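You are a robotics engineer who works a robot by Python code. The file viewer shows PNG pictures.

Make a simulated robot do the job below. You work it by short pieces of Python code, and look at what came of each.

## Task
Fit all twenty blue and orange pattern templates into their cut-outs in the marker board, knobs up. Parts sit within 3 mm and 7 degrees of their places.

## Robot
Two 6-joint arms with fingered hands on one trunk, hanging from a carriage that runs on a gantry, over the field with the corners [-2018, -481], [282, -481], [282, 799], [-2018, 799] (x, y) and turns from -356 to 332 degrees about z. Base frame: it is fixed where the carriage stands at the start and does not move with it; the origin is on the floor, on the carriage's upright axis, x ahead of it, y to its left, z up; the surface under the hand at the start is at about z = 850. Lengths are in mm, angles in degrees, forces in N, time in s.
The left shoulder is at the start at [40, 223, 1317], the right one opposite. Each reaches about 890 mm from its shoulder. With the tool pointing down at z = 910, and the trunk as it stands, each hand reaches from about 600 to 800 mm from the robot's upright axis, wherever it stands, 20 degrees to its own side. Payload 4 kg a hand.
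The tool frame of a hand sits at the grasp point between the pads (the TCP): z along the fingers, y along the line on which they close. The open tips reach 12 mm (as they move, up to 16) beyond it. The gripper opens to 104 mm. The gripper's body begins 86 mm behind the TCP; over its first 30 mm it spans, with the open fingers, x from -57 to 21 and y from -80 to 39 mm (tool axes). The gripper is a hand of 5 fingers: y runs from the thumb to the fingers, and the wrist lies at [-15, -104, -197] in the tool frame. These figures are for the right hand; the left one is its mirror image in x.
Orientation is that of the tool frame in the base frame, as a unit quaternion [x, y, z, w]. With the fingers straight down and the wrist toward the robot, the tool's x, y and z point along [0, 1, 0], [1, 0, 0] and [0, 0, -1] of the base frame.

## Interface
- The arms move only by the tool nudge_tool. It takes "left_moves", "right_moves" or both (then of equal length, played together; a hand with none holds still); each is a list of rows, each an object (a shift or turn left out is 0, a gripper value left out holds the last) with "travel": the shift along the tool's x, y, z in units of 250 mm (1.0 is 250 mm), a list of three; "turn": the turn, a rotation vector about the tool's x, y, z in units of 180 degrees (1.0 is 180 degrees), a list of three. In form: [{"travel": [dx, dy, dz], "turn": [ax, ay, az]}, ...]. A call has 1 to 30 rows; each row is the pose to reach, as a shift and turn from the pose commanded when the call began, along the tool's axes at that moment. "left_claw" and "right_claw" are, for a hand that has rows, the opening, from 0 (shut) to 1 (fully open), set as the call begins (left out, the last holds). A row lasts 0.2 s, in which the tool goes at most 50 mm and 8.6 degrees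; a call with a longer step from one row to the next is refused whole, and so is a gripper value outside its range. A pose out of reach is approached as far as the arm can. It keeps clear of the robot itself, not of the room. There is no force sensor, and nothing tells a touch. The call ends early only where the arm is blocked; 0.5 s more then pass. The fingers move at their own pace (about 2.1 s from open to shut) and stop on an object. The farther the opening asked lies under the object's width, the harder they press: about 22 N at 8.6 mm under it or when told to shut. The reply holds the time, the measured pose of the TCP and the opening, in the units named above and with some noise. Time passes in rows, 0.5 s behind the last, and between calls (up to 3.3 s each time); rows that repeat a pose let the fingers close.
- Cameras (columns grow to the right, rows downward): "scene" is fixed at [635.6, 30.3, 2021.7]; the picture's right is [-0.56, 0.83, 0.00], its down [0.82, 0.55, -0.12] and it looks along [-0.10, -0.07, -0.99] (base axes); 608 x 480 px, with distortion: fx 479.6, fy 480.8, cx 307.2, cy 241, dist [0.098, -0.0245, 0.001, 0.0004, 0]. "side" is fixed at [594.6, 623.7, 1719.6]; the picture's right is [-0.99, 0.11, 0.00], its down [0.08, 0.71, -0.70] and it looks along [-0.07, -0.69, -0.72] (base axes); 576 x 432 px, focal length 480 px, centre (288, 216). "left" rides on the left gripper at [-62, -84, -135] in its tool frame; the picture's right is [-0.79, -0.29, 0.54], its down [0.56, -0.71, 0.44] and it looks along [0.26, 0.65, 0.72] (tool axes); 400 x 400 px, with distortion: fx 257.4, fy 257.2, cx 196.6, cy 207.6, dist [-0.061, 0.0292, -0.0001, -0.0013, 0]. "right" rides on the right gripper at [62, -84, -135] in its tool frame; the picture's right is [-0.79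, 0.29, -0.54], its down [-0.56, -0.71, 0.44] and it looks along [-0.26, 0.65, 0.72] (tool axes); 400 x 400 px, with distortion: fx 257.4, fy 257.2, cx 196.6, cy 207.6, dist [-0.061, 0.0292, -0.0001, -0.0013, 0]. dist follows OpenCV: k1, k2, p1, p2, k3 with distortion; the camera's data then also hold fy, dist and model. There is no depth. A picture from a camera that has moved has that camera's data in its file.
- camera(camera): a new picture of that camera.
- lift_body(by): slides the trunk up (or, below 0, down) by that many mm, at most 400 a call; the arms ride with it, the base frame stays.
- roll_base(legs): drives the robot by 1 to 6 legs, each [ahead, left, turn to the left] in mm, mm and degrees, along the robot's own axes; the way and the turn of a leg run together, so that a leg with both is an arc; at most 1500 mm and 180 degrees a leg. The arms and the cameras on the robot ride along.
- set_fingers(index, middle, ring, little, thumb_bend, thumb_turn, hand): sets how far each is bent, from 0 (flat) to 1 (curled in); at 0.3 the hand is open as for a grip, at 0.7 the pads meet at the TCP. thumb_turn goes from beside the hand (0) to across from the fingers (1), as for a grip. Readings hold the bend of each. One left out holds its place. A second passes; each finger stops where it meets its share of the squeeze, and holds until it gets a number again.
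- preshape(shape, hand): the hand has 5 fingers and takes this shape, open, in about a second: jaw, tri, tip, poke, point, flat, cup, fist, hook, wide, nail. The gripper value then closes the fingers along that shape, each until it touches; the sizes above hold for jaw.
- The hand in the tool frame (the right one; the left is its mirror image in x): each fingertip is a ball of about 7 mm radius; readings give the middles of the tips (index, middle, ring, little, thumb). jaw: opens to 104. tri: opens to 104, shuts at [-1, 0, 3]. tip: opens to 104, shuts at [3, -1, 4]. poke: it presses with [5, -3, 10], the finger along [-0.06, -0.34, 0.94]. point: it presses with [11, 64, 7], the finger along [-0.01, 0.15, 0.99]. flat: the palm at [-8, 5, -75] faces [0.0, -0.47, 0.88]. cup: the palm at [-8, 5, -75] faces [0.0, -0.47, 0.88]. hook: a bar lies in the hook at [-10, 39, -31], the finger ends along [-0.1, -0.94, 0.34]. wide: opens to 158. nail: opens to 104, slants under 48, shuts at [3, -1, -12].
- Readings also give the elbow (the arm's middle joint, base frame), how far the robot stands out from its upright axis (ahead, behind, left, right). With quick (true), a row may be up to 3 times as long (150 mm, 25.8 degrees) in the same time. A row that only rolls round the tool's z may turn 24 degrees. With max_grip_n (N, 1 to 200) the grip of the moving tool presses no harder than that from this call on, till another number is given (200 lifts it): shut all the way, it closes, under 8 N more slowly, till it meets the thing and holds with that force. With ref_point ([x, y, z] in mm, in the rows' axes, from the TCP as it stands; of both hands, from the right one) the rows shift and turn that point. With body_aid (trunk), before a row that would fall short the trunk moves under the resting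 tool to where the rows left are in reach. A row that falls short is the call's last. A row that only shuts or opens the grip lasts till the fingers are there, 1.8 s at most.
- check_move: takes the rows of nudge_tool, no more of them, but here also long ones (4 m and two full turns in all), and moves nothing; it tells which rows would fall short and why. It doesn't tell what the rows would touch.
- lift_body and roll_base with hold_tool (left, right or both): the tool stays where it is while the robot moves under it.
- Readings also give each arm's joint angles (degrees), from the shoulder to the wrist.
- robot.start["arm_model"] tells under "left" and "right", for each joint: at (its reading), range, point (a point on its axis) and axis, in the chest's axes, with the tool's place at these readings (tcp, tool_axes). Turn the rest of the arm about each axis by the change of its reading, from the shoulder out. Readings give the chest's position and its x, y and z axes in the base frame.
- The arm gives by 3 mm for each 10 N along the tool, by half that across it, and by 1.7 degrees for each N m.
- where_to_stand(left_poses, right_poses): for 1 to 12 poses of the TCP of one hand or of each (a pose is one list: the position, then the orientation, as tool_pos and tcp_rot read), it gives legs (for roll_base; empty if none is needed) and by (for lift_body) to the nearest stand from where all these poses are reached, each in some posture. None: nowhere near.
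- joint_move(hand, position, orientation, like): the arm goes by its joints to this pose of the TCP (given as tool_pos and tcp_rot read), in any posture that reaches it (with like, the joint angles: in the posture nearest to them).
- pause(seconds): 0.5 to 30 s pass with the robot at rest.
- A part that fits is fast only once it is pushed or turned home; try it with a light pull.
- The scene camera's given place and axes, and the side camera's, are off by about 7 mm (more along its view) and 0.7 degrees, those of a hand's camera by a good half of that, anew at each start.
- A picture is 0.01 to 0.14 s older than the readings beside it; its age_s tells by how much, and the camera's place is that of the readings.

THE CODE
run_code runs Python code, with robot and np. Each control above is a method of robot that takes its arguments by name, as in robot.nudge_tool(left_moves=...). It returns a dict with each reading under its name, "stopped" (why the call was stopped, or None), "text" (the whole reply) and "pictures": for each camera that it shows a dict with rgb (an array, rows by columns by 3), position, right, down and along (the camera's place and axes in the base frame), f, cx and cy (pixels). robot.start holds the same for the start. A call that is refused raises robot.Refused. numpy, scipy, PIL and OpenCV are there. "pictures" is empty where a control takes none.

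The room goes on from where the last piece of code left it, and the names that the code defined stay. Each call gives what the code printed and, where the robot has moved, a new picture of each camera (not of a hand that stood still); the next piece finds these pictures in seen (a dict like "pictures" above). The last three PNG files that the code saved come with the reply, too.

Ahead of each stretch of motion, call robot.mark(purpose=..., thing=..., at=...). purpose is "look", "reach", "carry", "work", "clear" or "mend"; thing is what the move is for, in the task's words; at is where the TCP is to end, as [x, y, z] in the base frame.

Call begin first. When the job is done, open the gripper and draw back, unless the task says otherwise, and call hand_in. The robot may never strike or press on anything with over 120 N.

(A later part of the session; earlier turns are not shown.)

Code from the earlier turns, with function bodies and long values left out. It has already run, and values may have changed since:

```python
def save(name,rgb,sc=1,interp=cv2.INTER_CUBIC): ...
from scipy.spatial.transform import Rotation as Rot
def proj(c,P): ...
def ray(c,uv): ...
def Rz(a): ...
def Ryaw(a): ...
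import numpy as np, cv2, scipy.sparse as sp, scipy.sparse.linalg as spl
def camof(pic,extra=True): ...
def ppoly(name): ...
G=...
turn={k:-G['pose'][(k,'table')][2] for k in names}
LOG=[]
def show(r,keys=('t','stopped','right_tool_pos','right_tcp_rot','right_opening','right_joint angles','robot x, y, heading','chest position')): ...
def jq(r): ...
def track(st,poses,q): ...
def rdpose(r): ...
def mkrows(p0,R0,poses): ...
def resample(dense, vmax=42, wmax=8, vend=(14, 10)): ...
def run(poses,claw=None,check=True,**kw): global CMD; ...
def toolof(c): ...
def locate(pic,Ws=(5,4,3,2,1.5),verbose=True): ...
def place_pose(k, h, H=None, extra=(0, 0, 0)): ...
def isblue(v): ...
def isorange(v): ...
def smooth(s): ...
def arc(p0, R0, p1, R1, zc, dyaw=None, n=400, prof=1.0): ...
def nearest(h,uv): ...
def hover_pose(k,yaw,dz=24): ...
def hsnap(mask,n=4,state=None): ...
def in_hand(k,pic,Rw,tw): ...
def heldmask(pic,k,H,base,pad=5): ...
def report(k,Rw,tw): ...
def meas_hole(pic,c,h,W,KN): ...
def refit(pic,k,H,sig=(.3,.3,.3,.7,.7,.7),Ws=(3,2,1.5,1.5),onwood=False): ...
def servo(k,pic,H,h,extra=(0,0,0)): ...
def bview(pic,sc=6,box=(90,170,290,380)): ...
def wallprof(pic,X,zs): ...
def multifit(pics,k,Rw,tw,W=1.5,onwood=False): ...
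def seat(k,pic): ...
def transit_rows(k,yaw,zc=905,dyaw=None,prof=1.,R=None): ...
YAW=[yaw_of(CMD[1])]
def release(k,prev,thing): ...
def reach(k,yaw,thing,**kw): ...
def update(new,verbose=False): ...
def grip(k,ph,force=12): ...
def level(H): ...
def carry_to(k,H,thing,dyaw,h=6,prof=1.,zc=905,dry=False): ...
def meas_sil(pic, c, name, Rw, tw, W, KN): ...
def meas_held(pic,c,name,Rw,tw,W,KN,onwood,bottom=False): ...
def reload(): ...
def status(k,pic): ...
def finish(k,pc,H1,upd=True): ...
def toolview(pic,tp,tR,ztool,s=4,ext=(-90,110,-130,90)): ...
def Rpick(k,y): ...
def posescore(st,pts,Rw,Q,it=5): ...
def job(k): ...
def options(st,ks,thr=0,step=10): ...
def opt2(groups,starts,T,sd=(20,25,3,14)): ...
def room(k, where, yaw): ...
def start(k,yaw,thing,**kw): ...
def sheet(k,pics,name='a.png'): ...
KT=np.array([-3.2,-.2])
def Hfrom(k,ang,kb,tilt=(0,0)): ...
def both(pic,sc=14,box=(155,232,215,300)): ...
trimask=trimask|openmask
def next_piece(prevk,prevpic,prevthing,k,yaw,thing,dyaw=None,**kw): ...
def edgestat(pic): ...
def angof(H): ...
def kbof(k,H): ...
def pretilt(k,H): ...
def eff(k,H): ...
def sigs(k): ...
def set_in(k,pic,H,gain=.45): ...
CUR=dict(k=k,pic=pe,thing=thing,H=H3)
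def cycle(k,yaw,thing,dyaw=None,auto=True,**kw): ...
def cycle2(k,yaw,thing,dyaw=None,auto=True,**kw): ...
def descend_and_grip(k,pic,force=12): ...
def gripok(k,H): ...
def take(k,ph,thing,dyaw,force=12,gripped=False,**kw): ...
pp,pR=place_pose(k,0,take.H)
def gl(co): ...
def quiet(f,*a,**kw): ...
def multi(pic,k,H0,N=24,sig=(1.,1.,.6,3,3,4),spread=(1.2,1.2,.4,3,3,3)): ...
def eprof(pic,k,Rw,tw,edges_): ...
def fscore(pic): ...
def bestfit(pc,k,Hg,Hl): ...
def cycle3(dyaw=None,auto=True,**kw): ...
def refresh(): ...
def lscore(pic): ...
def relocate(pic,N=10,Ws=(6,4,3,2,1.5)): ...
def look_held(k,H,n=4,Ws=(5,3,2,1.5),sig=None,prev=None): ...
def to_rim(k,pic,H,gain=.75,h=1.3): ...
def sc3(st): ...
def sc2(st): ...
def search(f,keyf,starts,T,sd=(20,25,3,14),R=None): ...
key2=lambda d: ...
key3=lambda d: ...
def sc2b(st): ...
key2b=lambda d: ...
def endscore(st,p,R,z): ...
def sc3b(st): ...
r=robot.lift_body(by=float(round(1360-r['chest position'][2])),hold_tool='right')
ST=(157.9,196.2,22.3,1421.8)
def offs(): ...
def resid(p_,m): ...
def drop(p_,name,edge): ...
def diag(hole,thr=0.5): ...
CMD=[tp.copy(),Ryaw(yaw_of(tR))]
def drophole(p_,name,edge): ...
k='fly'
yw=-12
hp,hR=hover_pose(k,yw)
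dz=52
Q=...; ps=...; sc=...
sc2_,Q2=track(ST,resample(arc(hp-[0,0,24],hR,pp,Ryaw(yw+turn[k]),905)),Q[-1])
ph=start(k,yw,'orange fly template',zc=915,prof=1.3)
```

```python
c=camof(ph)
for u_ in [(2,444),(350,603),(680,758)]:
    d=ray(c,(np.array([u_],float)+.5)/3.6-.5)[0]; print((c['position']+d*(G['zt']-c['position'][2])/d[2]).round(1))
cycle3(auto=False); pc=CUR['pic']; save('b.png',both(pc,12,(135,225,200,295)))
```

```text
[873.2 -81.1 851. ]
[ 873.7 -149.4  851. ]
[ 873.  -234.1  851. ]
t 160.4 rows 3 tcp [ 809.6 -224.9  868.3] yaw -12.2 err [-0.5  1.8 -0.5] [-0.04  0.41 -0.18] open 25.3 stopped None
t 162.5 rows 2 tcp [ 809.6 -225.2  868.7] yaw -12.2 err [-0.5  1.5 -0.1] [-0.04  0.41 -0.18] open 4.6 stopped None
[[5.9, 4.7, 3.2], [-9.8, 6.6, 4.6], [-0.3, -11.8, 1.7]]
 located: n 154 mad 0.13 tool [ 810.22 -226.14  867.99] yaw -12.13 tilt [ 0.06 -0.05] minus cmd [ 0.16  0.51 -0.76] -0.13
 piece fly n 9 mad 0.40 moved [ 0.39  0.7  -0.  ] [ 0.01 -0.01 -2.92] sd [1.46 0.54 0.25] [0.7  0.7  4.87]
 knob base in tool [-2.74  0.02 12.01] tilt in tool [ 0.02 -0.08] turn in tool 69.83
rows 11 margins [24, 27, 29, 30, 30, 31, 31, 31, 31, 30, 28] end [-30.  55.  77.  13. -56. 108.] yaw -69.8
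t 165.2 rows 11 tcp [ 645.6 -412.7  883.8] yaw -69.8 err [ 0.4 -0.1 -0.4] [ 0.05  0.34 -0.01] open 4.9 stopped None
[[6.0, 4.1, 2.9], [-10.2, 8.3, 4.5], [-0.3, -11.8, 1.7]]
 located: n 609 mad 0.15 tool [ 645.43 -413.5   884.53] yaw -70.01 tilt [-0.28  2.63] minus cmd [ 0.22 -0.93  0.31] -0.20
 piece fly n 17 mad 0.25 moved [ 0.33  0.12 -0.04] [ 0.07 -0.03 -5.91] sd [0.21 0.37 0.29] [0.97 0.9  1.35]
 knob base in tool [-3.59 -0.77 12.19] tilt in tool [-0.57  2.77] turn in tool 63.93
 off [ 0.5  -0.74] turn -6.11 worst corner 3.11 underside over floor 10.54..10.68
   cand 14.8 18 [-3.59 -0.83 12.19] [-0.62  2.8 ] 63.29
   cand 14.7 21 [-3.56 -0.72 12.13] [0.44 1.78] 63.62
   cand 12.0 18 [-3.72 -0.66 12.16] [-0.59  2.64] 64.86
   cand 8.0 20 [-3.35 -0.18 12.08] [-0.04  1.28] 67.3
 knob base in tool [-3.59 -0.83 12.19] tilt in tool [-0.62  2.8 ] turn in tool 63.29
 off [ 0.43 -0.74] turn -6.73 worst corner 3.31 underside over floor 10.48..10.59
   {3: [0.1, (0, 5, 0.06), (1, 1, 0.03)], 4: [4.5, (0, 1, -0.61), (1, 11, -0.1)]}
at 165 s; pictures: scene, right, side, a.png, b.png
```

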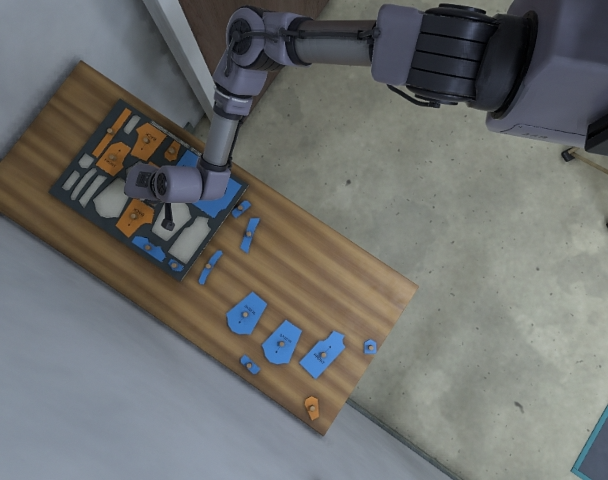

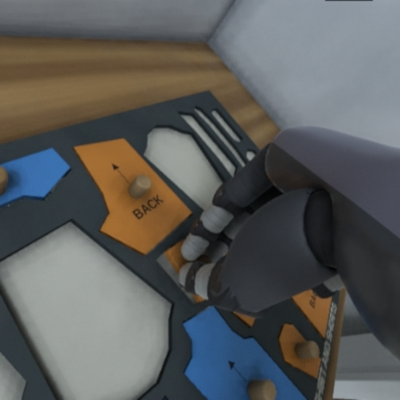

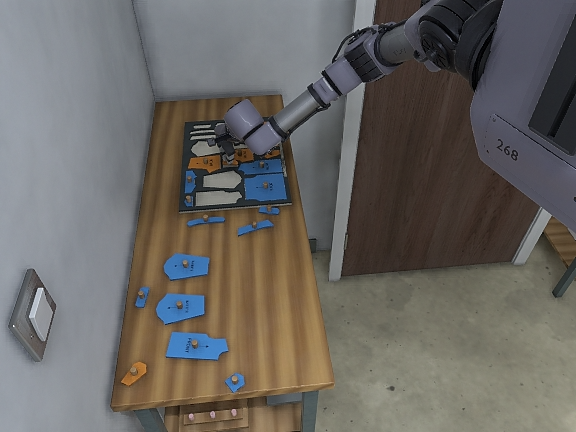

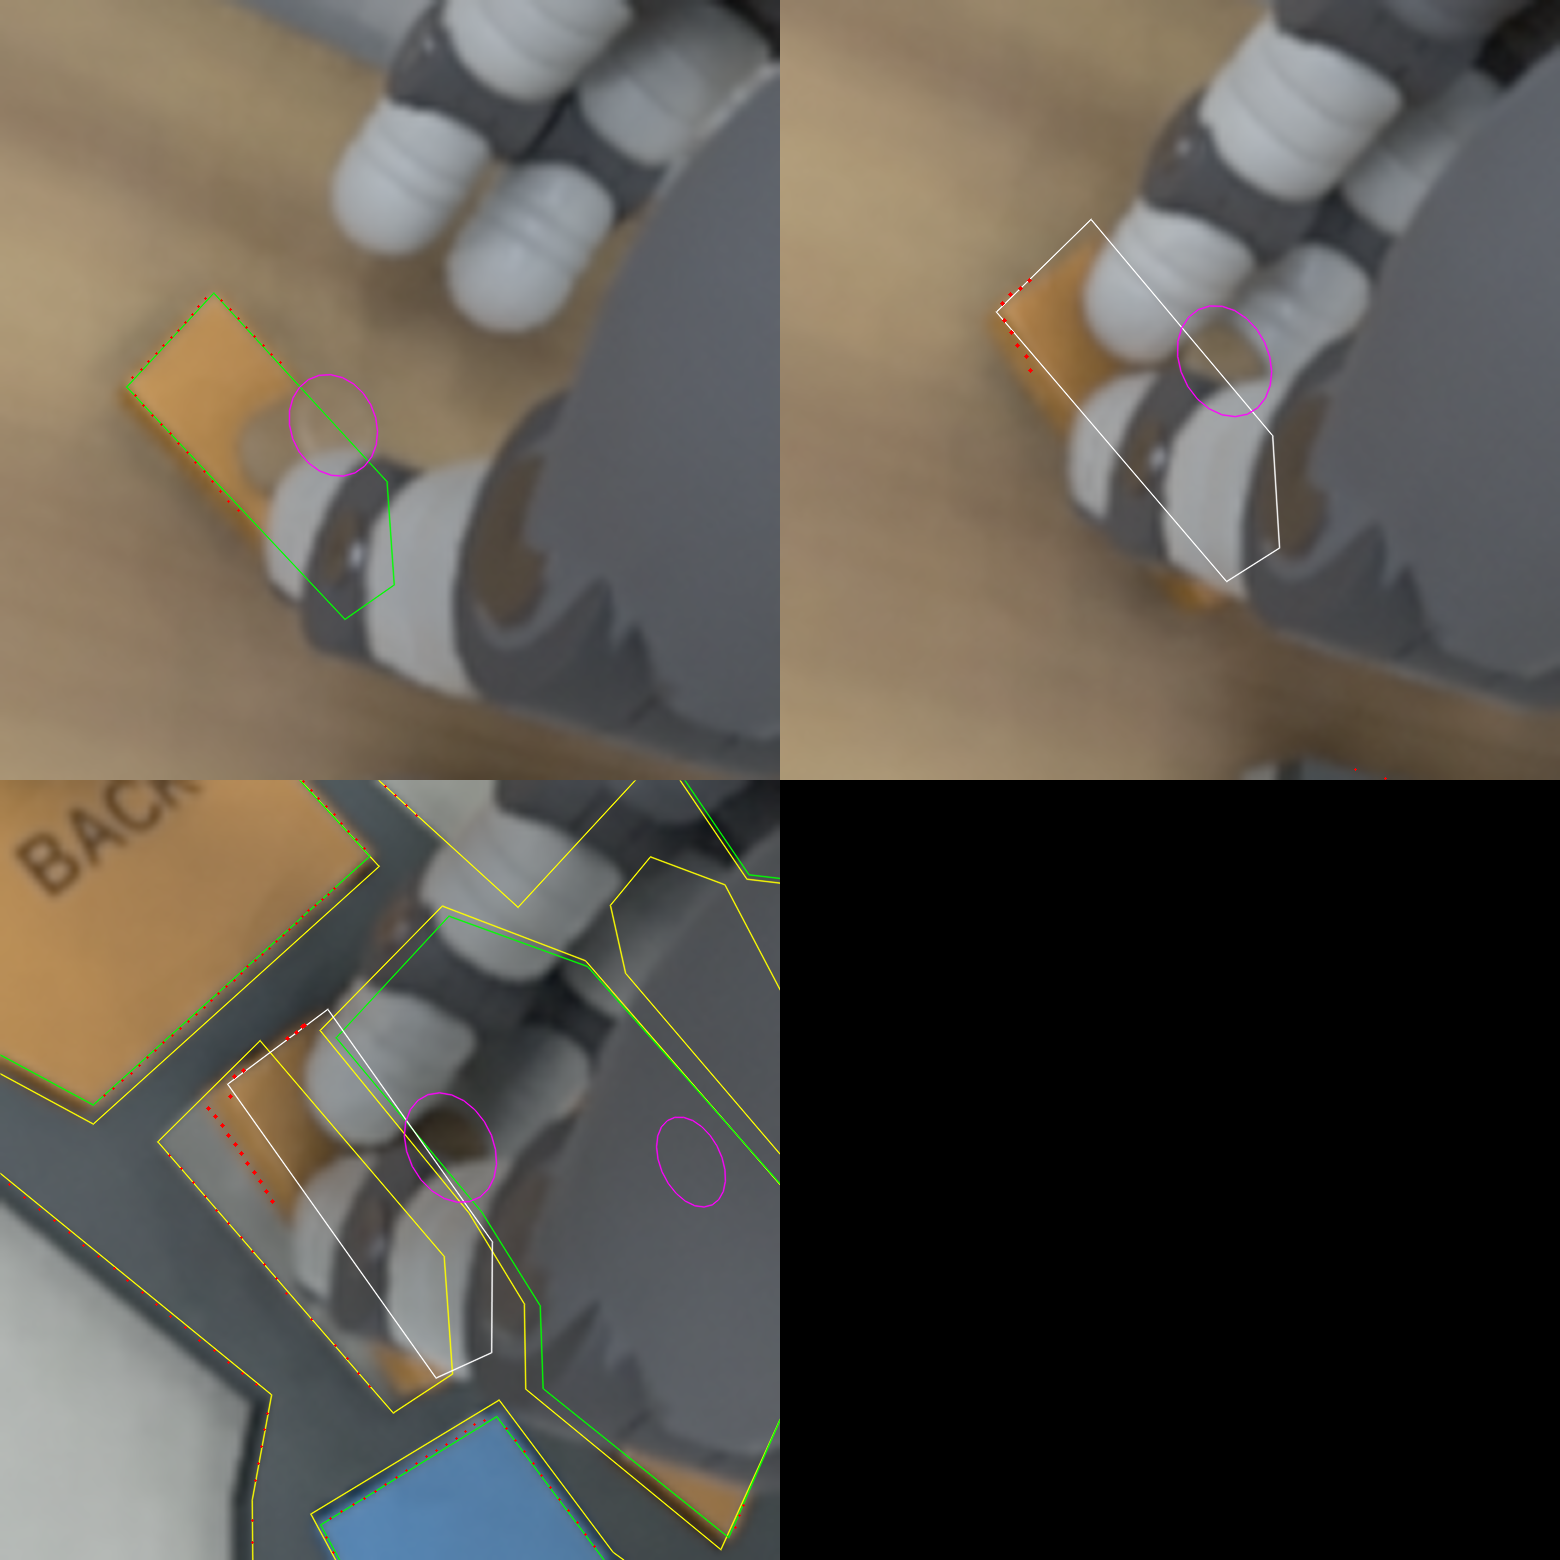

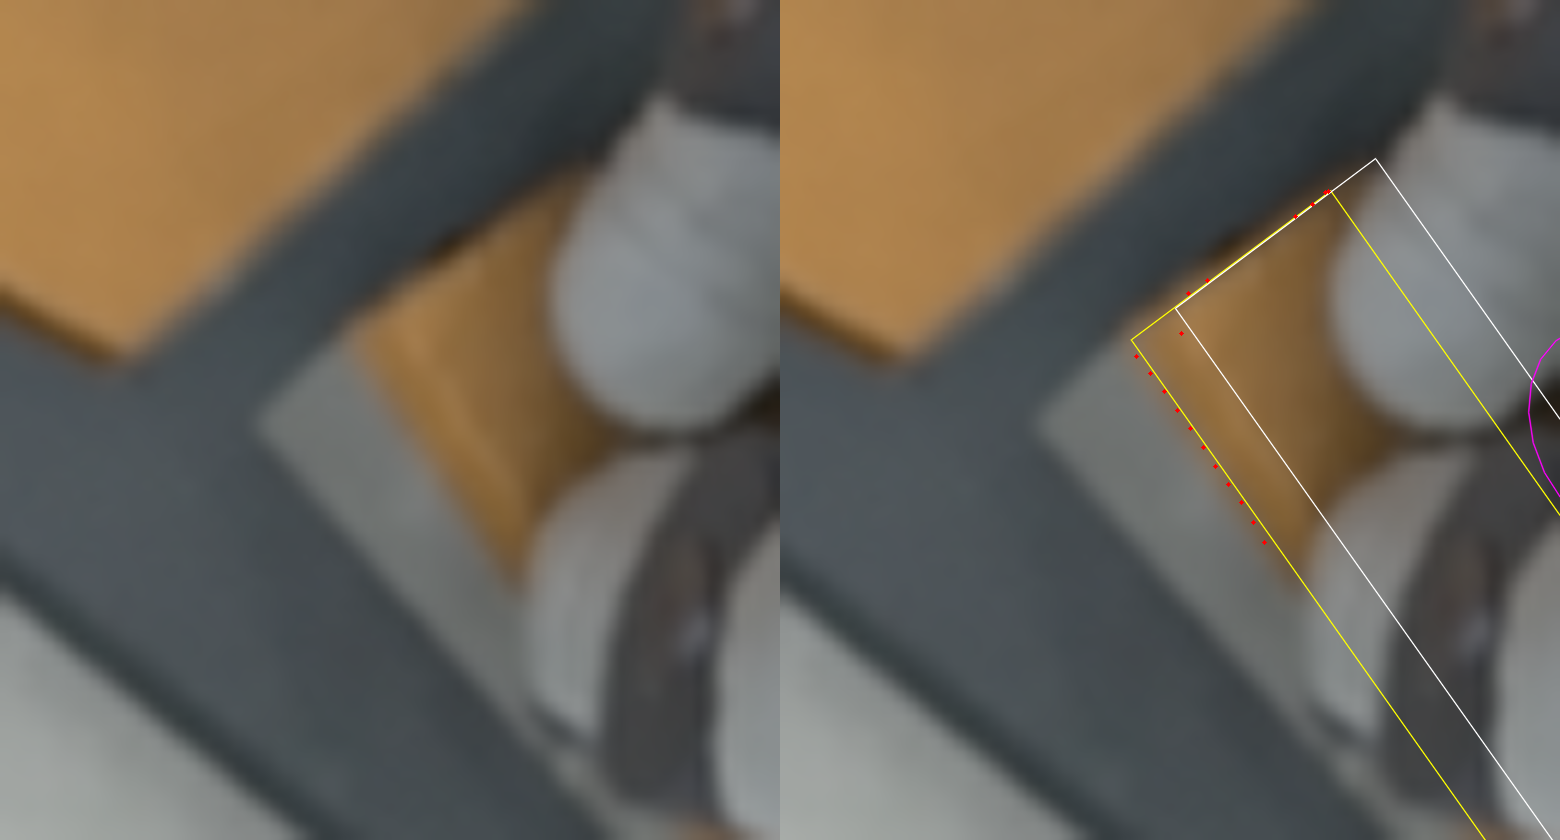

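```python
save('b.png',both(pc,12,(155,240,220,310)))
im=pc['img']; ch=(im[...,0]-im[...,2]); 
print('R-B at far end'); print('    ',list(range(188,208)))
for y_ in range(291,305): print(y_,ch[y_,188:208].round(0).astype(int).tolist())
print('near'); print('    ',list(range(161,183)))
for y_ in range(250,274,3): print(y_,ch[y_,161:183].round(0).astype(int).tolist())
```

```text
R-B at far end
     [188, 189, 190, 191, 192, 193, 194, 195, 196, 197, 198, 199, 200, 201, 202, 203, 204, 205, 206, 207]
291 [-3, -3, -4, -3, -4, -4, -4, -5, -6, -7, -8, -8, -7, -7, -6, -6, -6, -7, -7, -5]
292 [-2, -3, -2, 0, 1, 1, -1, -2, -5, -6, -7, -8, -8, -8, -7, -7, -7, -7, -6, -5]
293 [-2, 0, 2, 7, 10, 11, 8, 4, 0, -3, -5, -6, -8, -8, -7, -7, -7, -7, -7, -6]
294 [0, 1, 6, 13, 21, 26, 24, 20, 14, 8, 4, -1, -4, -6, -6, -7, -7, -7, -7, -6]
295 [0, 2, 6, 14, 26, 36, 42, 39, 35, 28, 22, 14, 6, 1, -2, -5, -7, -8, -8, -6]
296 [-2, 0, 4, 11, 24, 38, 50, 56, 55, 51, 46, 38, 28, 18, 11, 4, -2, -6, -8, -6]
297 [-3, -1, 1, 6, 16, 32, 49, 60, 66, 67, 66, 61, 53, 44, 33, 21, 9, -1, -6, -8]
298 [-6, -3, -1, 2, 9, 22, 40, 56, 68, 73, 75, 74, 70, 64, 54, 40, 22, 6, -5, -7]
299 [-7, -6, -4, -2, 4, 13, 28, 46, 62, 72, 75, 76, 73, 68, 60, 46, 27, 8, -4, -7]
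300 [-8, -7, -6, -4, 0, 6, 18, 35, 52, 63, 67, 65, 60, 55, 46, 34, 19, 4, -4, -7]
301 [-8, -8, -7, -6, -3, 1, 10, 22, 36, 47, 48, 44, 38, 31, 23, 14, 5, -2, -7, -8]
302 [-9, -8, -8, -8, -5, -2, 3, 10, 19, 25, 25, 20, 14, 8, 4, -1, -4, -8, -9, -8]
303 [-9, -9, -8, -8, -7, -5, -2, 2, 5, 6, 6, 2, -1, -4, -6, -7, -8, -9, -10, -9]
304 [-10, -8, -9, -8, -9, -8, -6, -4, -3, -4, -5, -6, -8, -8, -9, -9, -9, -10, -9, -9]
near
     [161, 162, 163, 164, 165, 166, 167, 168, 169, 170, 171, 172, 173, 174, 175, 176, 177, 178, 179, 180, 181, 182]
250 [-9, -8, -3, 5, 16, 32, 49, 64, 76, 80, 82, 80, 76, 74, 70, 67, 64, 60, 50, 34, 16, 3]
253 [-5, 2, 17, 37, 58, 73, 82, 87, 88, 86, 82, 78, 74, 71, 68, 65, 62, 58, 52, 40, 24, 9]
256 [-2, -1, 3, 12, 29, 49, 66, 77, 82, 82, 82, 78, 76, 72, 69, 66, 63, 59, 55, 50, 40, 27]
259 [-2, -2, -2, -2, 2, 11, 27, 47, 65, 77, 82, 82, 80, 74, 70, 66, 62, 60, 56, 52, 48, 44]
262 [-1, -2, -2, -2, -2, 0, 2, 11, 26, 47, 65, 76, 79, 77, 73, 68, 64, 60, 55, 51, 47, 44]
265 [-3, -2, -2, -2, -2, -2, -2, -1, 2, 10, 25, 43, 60, 69, 73, 72, 68, 60, 52, 46, 40, 33]
268 [-7, -5, -4, -3, -2, -1, -2, -2, -2, -1, 1, 8, 22, 40, 56, 65, 66, 60, 46, 32, 21, 13]
271 [-8, -8, -8, -7, -5, -4, -2, -2, -2, -2, -2, -1, 1, 8, 21, 35, 45, 43, 31, 17, 8, 4]
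at 165 s; pictures: b.png
```

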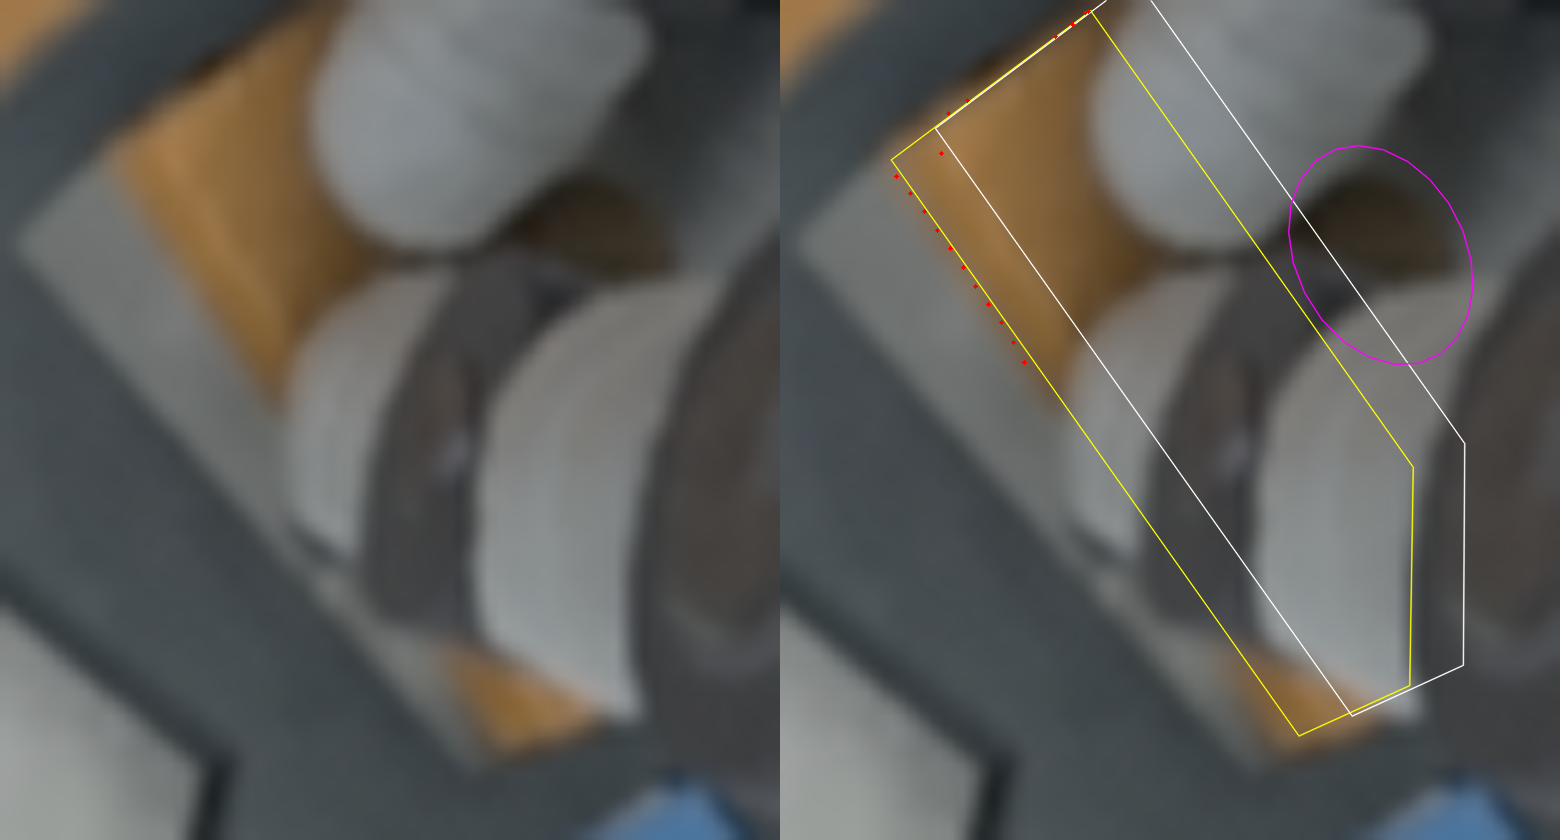

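```python
from scipy.optimize import least_squares
def mfit(pic,k,H0,pts,sig=(.5,.5,.25,1.2,1.2,6),bias=.3):
    # pts: (edge, height over the underside, pixel) read by hand; bias: how far they lie outside the true edge, px
    c=camof(pic); tp,tR=toolof(c); P=ppoly(k); kb0=kbof(k,H0); t0=np.degrees(H0[0][:2,2]); a0=angof(level(H0)); x0=np.r_[kb0,t0,a0]
    def HH(x): return Hfrom(k,x[5],x[:3],x[3:5])
    def f(x):
        H=HH(x); Rw=tR@H[0]; tw=tp+tR@H[1]; e=[]; cu=proj(c,tw+Rw@[0,0,2.5])
        for ed,z,u in pts:
            a,b=proj(c,np.c_[P[[ed,(ed+1)%len(P)]],[z,z]]@Rw.T+tw); t=(b-a)/np.linalg.norm(b-a); n=np.array([t[1],-t[0]]); n*=np.sign(n@(a-cu)); e.append(n@(np.array(u)-a)-bias)
        return np.r_[np.array(e)/.3,(x-x0)/sig]
    s=least_squares(f,x0); H=HH(s.x); print('res',(s.fun[:-6]*.3).round(2),'sd',np.sqrt(np.diag(np.linalg.inv(s.jac.T@s.jac))).round(2))
    Rw=tR@H[0]; tw=tp+tR@H[1]; pic['held']=(k,Rw,tw,pic['held'][3]); in_hand(k,pic,Rw,tw); report(k,Rw,tw); return H
m=pc['held'][3]; auto3=[(3,5,u_+.3*n_) for u_,n_,e in zip(m['u'],m['n'],m['I']) if e==3][::2]
pts=[(4,0,u_) for u_ in [(165.5,256),(167.6,259),(169.6,262),(171.6,265),(193.2,297),(193.9,298),(194.6,299)]]+[(0,0,(199,301.3)),(0,0,(201,300.9))]+auto3
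H1=mfit(pc,k,Hfrom(k,63,(-3.3,-.6,12.15),(-.2,2.)),pts); save('b.png',both(pc,12,(155,240,220,310)))
```

```text
res [-0.02 -0.08 -0.05 -0.02  0.03  0.01 -0.01  0.22  0.6   0.44  0.3  -0.01] sd [0.13 0.14 0.23 1.03 1.08 0.66]
 knob base in tool [-3.33 -1.39 12.03] tilt in tool [0.29 2.93] turn in tool 61.30
 off [ 0.41 -0.14] turn -8.76 worst corner 3.48 underside over floor 10.33..11.03
at 165 s; pictures: b.png
```

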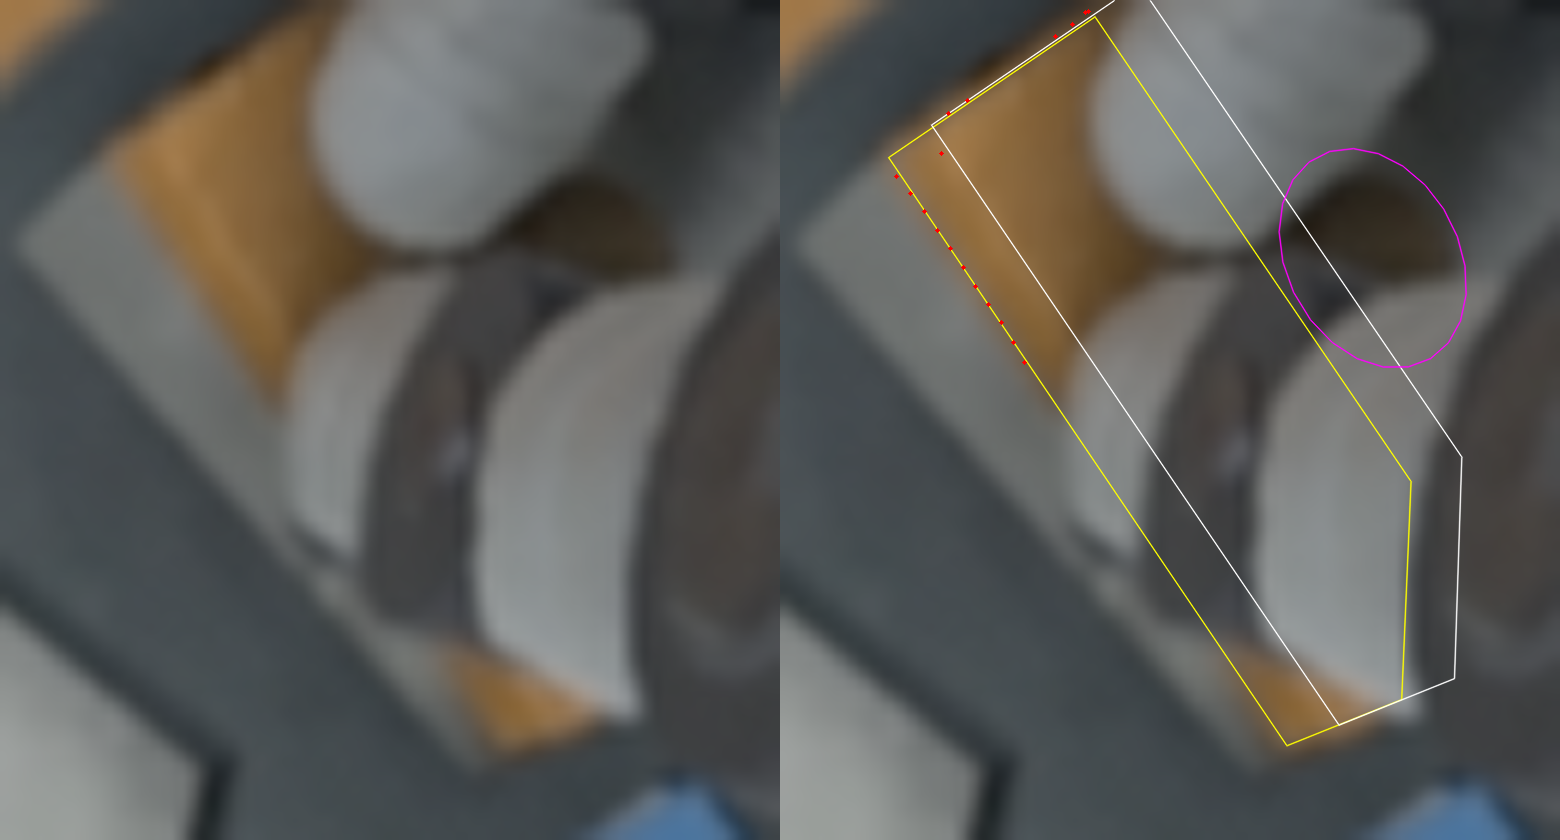

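```python
pe,H=set_in(k,pc,H1); CUR.update(k=k,pic=pe,H=H); edgestat(pe); save('b.png',both(pe,12,(155,240,220,310)))
```

```text
t 166.7 rows 5 tcp [ 643.2 -412.4  874.7] yaw -61.2 err [-1.3  0.   1.3] [ 0.18 -0.04  0.04] open 4.9 stopped None
 located: n 553 mad 0.11 tool [ 644.78 -412.74  873.89] yaw -61.27 tilt [-1.91  2.32] minus cmd [ 0.27 -0.3   0.47] -0.08
 piece fly n 30 mad 0.13 moved [-0.27  0.09 -0.05] [0.02 0.79 1.85] sd [0.24 0.33 0.36] [1.95 1.38 0.93]
 knob base in tool [-3.63 -1.67 12.07] tilt in tool [0.98 3.33] turn in tool 63.19
 off [-0.21  0.24] turn 1.87 worst corner 0.99 underside over floor -0.19..0.23
   {3: [0.0, (0, 8, -0.02), (1, 12, 0.06)], 4: [1.1, (0, 6, -0.04), (1, 4, 0.82)]}
at 167 s; pictures: scene, right, side, b.png
```

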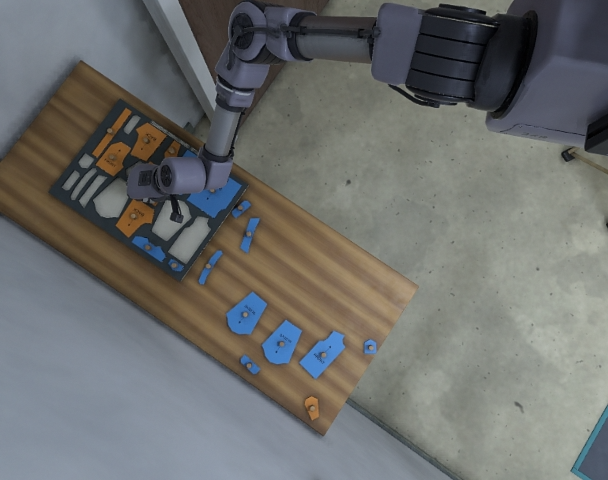

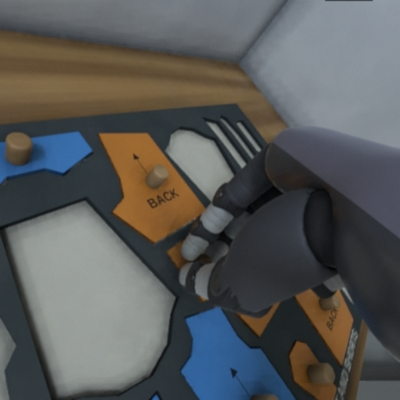

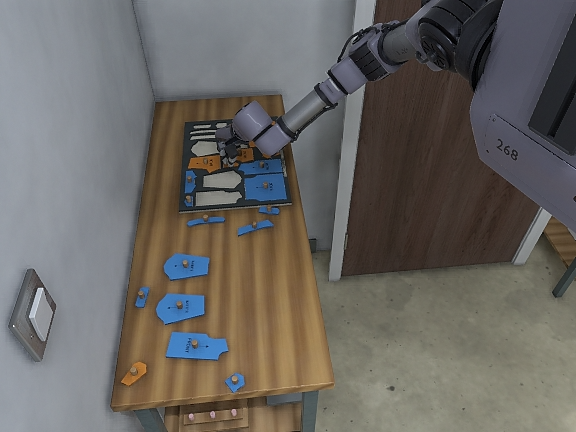

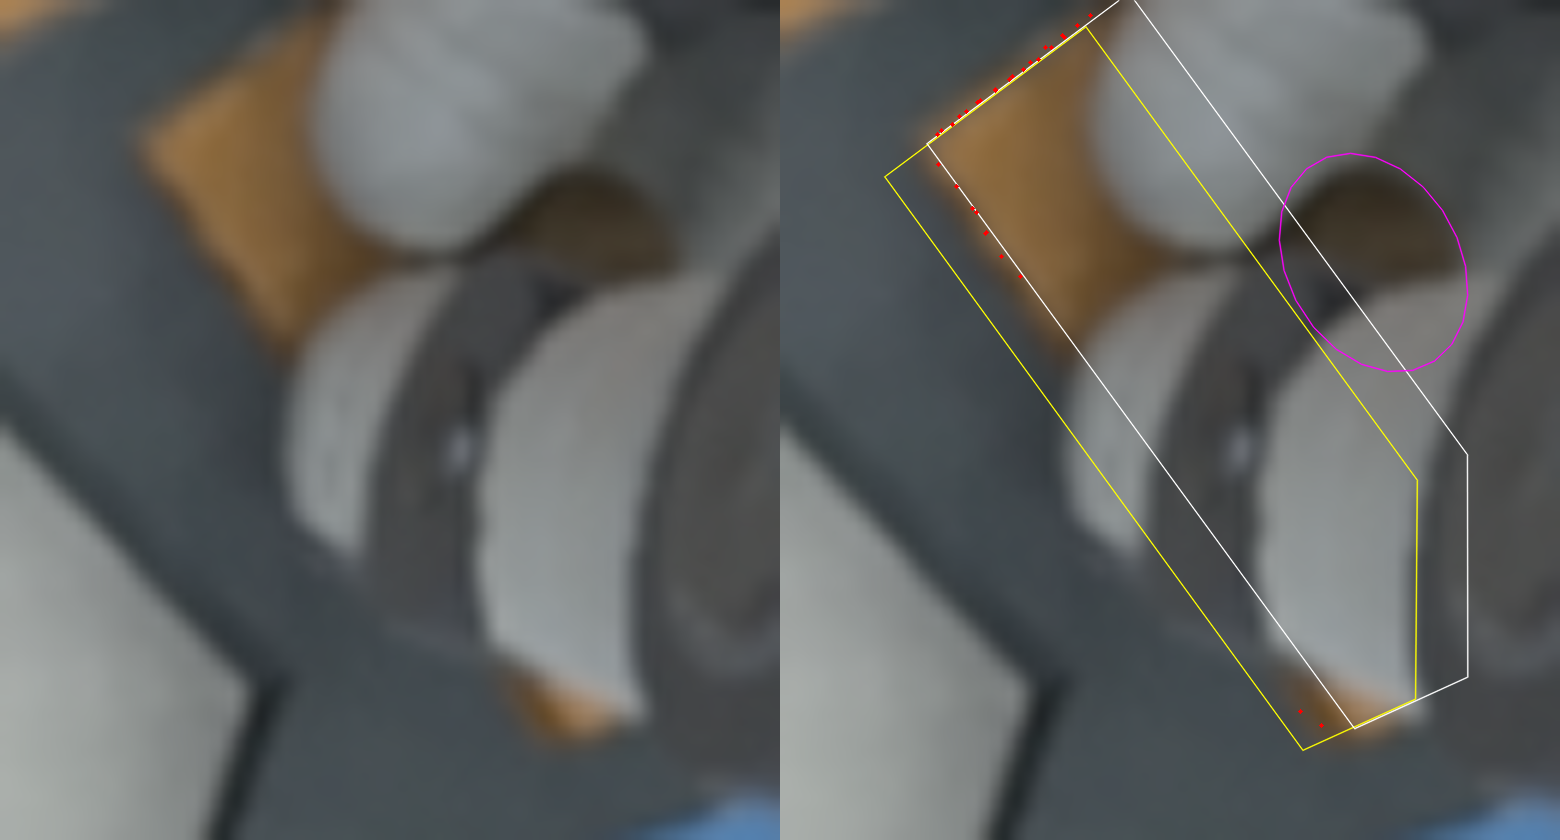

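```python
ps=transit_rows('frontB',47); print(track(ST,ps,jq(LOG[-1]))[0].round(0))
cycle('frontB',47,'blue FRONT template')
```

```text
[29. 23. 23. 24. 26. 29. 33. 34. 35. 37. 38. 38. 39. 38. 34. 31. 31.]
t 168.2 rows 1 tcp [ 644.  -412.8  874.2] yaw -61.2 err [-0.5 -0.4  0.8] [ 0.18 -0.04  0.04] open 25.1 stopped None
 located: n 483 mad 0.13 tool [ 644.14 -412.78  873.12] yaw -61.33 tilt [-1.9  2.3] minus cmd [-0.37 -0.34 -0.29] -0.14
 piece fly n 36 mad 0.13 moved [-0.22  0.04 -0.1 ] [ 0.2  -0.   -0.83] sd [0.24 0.6  0.81] [1.14 1.33 0.94]
 off [-0.42  0.33] turn 1.04 worst corner 0.89 underside over floor -0.13..-0.06
room 69.8 32.7
path margin 23
t 172.0 rows 17 tcp [722.  135.3 893.1] yaw 47.0 err [-0.2  1.9  0.6] [-0.21  0.08  0.04] open 23.6 stopped None
 located: n 228 mad 0.13 tool [722.71 134.45 892.35] yaw 46.97 tilt [0.15 0.18] minus cmd [ 0.46  1.08 -0.1 ] -0.03
t 172.9 rows 3 tcp [720.8 132.9 869.4] yaw 46.9 err [-1.1  0.2  0.8] [-0.11  0.04 -0.07] open 23.6 stopped None
t 174.8 rows 2 tcp [720.7 132.8 869.3] yaw 46.9 err [-1.2  0.1  0.7] [-0.11  0.04 -0.07] open 1.1 stopped None
[[6.1, 2.5, 3.6], [-10.6, 9.0, 4.2], [-0.3, -10.1, 2.6]]
 located: n 152 mad 0.09 tool [721.75 132.81 869.14] yaw 46.89 tilt [0.06 0.07] minus cmd [-0.19  0.16  0.59] -0.11
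 piece frontB n 106 mad 0.08 moved [ 0.56 -1.24  0.11] [ 0.26  0.24 -1.51] sd [0.07 0.07 0.19] [0.27 0.38 0.11]
 knob base in tool [-4.42 -0.09 13.03] tilt in tool [-0.36 -0.12] turn in tool -58.31
rows 14 margins [31, 32, 39, 41, 41, 40, 35, 29, 25, 25, 29, 25, 21, 20] end [-15.  63.  60. 119. -55. -90.] yaw 58.3
t 178.1 rows 14 tcp [ 675.5 -285.1  886. ] yaw 58.3 err [-0.5 -0.2  0.8] [-0.03  0.08  0.  ] open 1.6 stopped None
[[7.2, 4.4, 2.2], [-10.0, 9.0, 6.1], [-0.3, -10.1, 2.6]]
 located: n 482 mad 0.11 tool [ 676.35 -284.92  885.22] yaw 58.05 tilt [-1.75 -2.19] minus cmd [ 0.39 -0.03 -0.  ] -0.27
 piece frontB n 146 mad 0.19 moved [ 0.44 -0.05  0.14] [ 1.58  1.84 -2.42] sd [0.13 0.13 0.31] [0.4  0.62 0.24]
 knob base in tool [-3.96 -0.48 13.05] tilt in tool [-2.89  2.27] turn in tool -60.81
 off [0.33 0.38] turn -2.65 worst corner 3.51 underside over floor 7.77..12.93
   cand 106.4 145 [-4.03 -0.43 13.09] [-2.72  2.13] -60.9
   cand 101.8 144 [-4.2  -0.38 13.07] [-2.39  1.66] -61.1
   cand 105.5 142 [-3.96 -0.46 13.09] [-2.88  2.29] -60.81
   cand 105.3 145 [-4.2  -0.38 13.07] [-2.43  1.68] -61.09
 knob base in tool [-4.03 -0.43 13.09] tilt in tool [-2.72  2.13] turn in tool -60.90
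 off [0.43 0.4 ] turn -2.75 worst corner 3.66 underside over floor 7.92..12.67
   {0: [2.8, (0, 3, -0.53), (1, 4, -0.19)], 1: [0.4, (0, 4, -0.24), (1, 3, 0.22)], 2: [0.0, (0, 6, 0.07)], 3: [3.6, (0, 18, 0.12), (1, 20, 0.26)], 4: [1.2, (0, 13, -0.21), (1, 1, 0.65)], 5: [2.5, (0, 6, 0.04), (1, 7, 0.21)], 6: [4.2, (0, 4, -0.19), (1, 3, 0.13)], 7: [0.8, (0, 20, -0.25), (1, 3, -0.1)], 9: [0.0, (0, 30, -0.03)]}
t 179.2 rows 4 tcp [ 676.  -285.1  875.6] yaw 60.8 err [ 0.9 -0.2  1.3] [ 0.23  0.19 -0.21] open 1.6 stopped None
 located: n 491 mad 0.10 tool [ 675.36 -284.91  874.92] yaw 60.67 tilt [-3.28 -0.67] minus cmd [0.26 0.01 0.58] -0.38
 piece frontB n 108 mad 0.13 moved [0.09 0.04 0.04] [-0.41 -0.45  0.19] sd [0.13 0.08 0.33] [0.41 0.49 0.13]
 knob base in tool [-4.19 -0.38 13.06] tilt in tool [-2.13  2.27] turn in tool -60.71
 off [ 0.25 -0.03] turn -0.07 worst corner 0.29 underside over floor -0.07..0.74
at 179 s; pictures: scene, right, side, a.png
```

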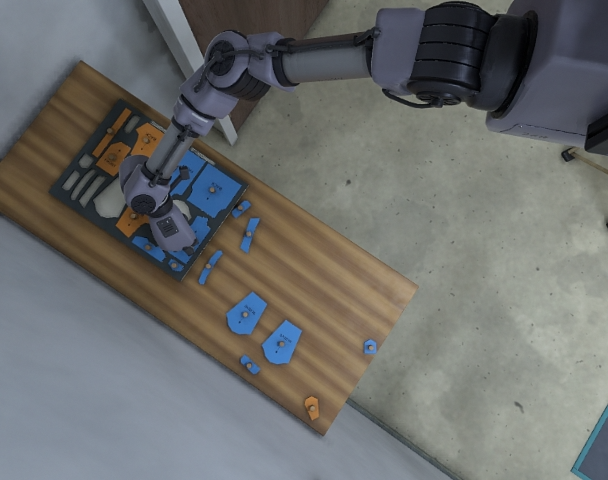

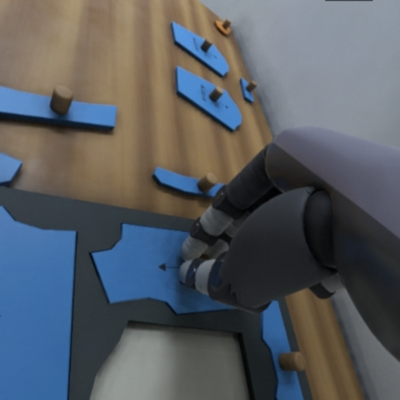

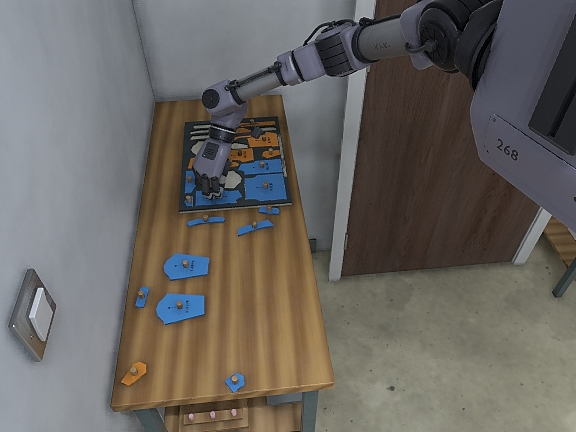

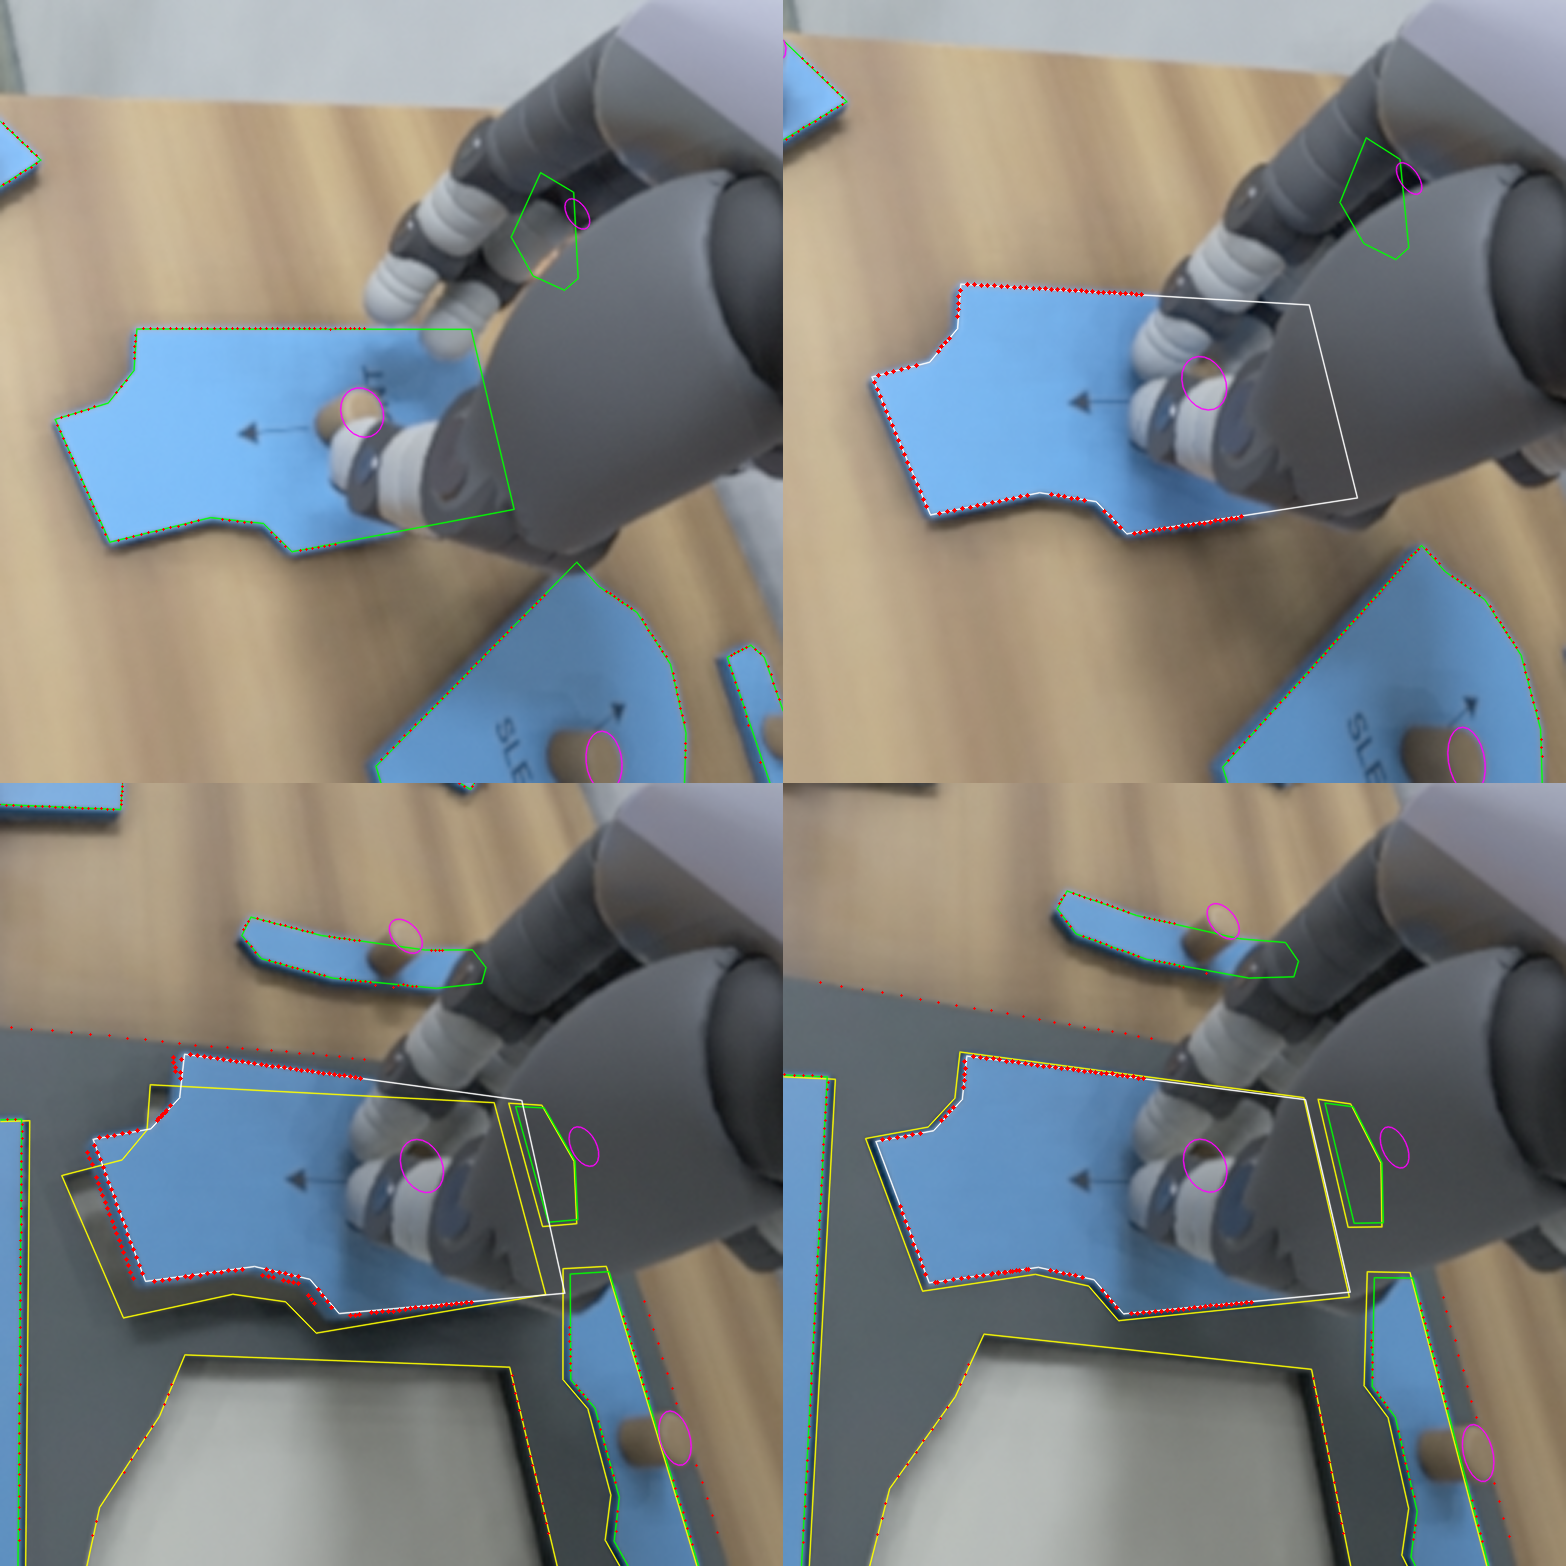

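```python
def trial(k,yaw,dyaw=None,prof=1.,st=None):
    st=st or ST; ps=transit_rows(k,yaw); sc,Q=track(st,ps,jq(LOG[-1])); hp,hR=ps[-1]; dy=turn[k] if dyaw is None else dyaw
    R1=Rz(dy)@hR; ps2=resample(arc(hp-[0,0,24],hR,np.r_[G['cen'][G['hole'][k]],885]-R1@np.r_[KT,0],R1,905,dy,prof=prof)); s2,Q2=track(st,ps2,Q[-1])
    print(k,yaw,'reach %.0f'%sc.min(),'carry',s2.round(0).astype(int).tolist(),Q2[-1].round(0),'room',room(k,'table',yaw),room(k,'board',yaw+dy)); return min(sc.min(),s2.min())
assert trial('sleeveB',70)>8
cycle('sleeveB',70,'blue SLEEVE template')
```

```text
sleeveB 70 reach 21 carry [29, 32, 34, 35, 32, 28, 25, 24, 24, 25, 28, 31, 35, 37, 37, 37, 36, 35, 34, 33, 32, 30, 28, 27, 25] [ -6.  44.  70.  14. -87. 119.] room 59.6 11.1
t 180.9 rows 1 tcp [ 675.9 -284.9  875.6] yaw 60.8 err [0.8 0.  1.3] [ 0.09  0.11 -0.21] open 26.7 stopped None
 located: n 473 mad 0.10 tool [ 675.38 -284.64  874.87] yaw 60.65 tilt [-3.25 -0.65] minus cmd [0.29 0.28 0.54] -0.41
 piece frontB n 89 mad 0.10 moved [ 0.47  0.11 -0.12] [-0.06 -0.01  0.17] sd [0.2  0.18 0.71] [0.57 0.6  0.22]
 off [0.72 0.07] turn 0.10 worst corner 0.78 underside over floor -0.16..-0.08
room 59.6 11.1
path margin 21
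t 183.2 rows 9 tcp [748.4 -69.2 893.3] yaw 70.2 err [0.8 2.8 0.8] [0.06 0.34 0.19] open 24.0 stopped None
 located: n 264 mad 0.08 tool [747.89 -69.84 892.94] yaw 70.04 tilt [ 0.27 -0.28] minus cmd [0.34 2.17 0.49] 0.04
t 184.1 rows 3 tcp [747.8 -72.6 868.9] yaw 70.2 err [0.4 0.9 0.8] [0.15 0.21 0.19] open 24.0 stopped None
t 185.8 rows 2 tcp [747.5 -72.7 868.8] yaw 70.2 err [0.1 0.8 0.7] [0.04 0.23 0.19] open 2.2 stopped None
[[5.5, 5.5, 3.1], [-10.1, 9.5, 3.1], [-0.4, -9.5, 3.2]]
 located: n 137 mad 0.08 tool [748.28 -73.13 868.13] yaw 70.00 tilt [ 0.16 -0.24] minus cmd [ 0.92  0.32 -0.  ] 0.00
 piece sleeveB n 113 mad 0.07 moved [ 0.8  -0.06  0.26] [-0.49 -0.37 -3.59] sd [0.08 0.09 0.15] [0.24 0.41 0.16]
 knob base in tool [-3.05  0.63 11.93] tilt in tool [0.74 0.52] turn in tool 100.99
rows 25 margins [28, 31, 33, 34, 33, 28, 25, 22, 22, 23, 25, 28, 32, 37, 37, 37, 36, 35, 34, 33, 32, 30, 28, 26, 25] end [ -6.  43.  69.   9. -86. 117.] yaw -101.0
t 191.3 rows 25 tcp [ 667.5 -356.2  884.5] yaw -100.8 err [ 0.2 -0.2  0.5] [-0.08  0.29  0.19] open 2.7 stopped None
[[5.5, 5.5, 3.1], [-10.1, 9.5, 3.1], [-0.3, -9.0, 3.0]]
 located: n 799 mad 0.13 tool [ 667.29 -356.66  884.58] yaw -100.97 tilt [1.31 2.63] minus cmd [-0.04 -0.62  0.54] 0.01
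 piece sleeveB n 135 mad 0.16 moved [ 0.52 -0.79  0.38] [-2.    0.91 -0.91] sd [0.17 0.22 0.23] [0.5  0.64 0.29]
 knob base in tool [-3.38  0.3  11.73] tilt in tool [0.03 0.57] turn in tool 100.08
 off [ 0.16 -1.94] turn -0.94 worst corner 2.82 underside over floor 9.38..13.25
   cand 82.3 136 [-3.45  0.31 11.85] [-0.02  0.51] 99.98
   cand 102.2 136 [-3.41  0.57 11.88] [0.51 0.53] 100.01
   cand 81.9 134 [-3.45  0.31 11.85] [-0.03  0.52] 99.99
   cand 102.5 135 [-3.41  0.57 11.88] [0.5  0.53] 100.01
 knob base in tool [-3.41  0.57 11.88] tilt in tool [0.5  0.53] turn in tool 100.01
 off [ 0.   -2.23] turn -1.03 worst corner 3.17 underside over floor 8.82..13.28
   {0: [0.0, (0, 5, -0.05)], 1: [0.0, (0, 5, -0.03)], 6: [0.0, (0, 24, 0.02), (1, 23, -0.04)], 7: [1.6, (0, 26, -0.09)], 8: [3.2, (0, 12, -0.31), (1, 40, 0.26)]}
t 192.4 rows 4 tcp [ 666.7 -353.7  874. ] yaw -99.9 err [-0.1  1.   0.9] [-0.15  0.14  0.13] open 2.7 stopped None
 located: n 808 mad 0.11 tool [ 667.01 -355.29  873.82] yaw -99.94 tilt [-0.55  0.83] minus cmd [ 0.23 -0.61  0.76] 0.07
 piece sleeveB n 129 mad 0.07 moved [-0.1   0.09 -0.02] [-0.09 -0.03 -0.23] sd [0.08 0.11 0.19] [0.42 0.52 0.2 ]
 knob base in tool [-3.51  0.52 11.89] tilt in tool [0.46 0.45] turn in tool 99.78
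 off [ 0.22 -0.33] turn -0.16 worst corner 0.55 underside over floor -0.08..0.48
at 192 s; pictures: scene, right, side, a.png
```

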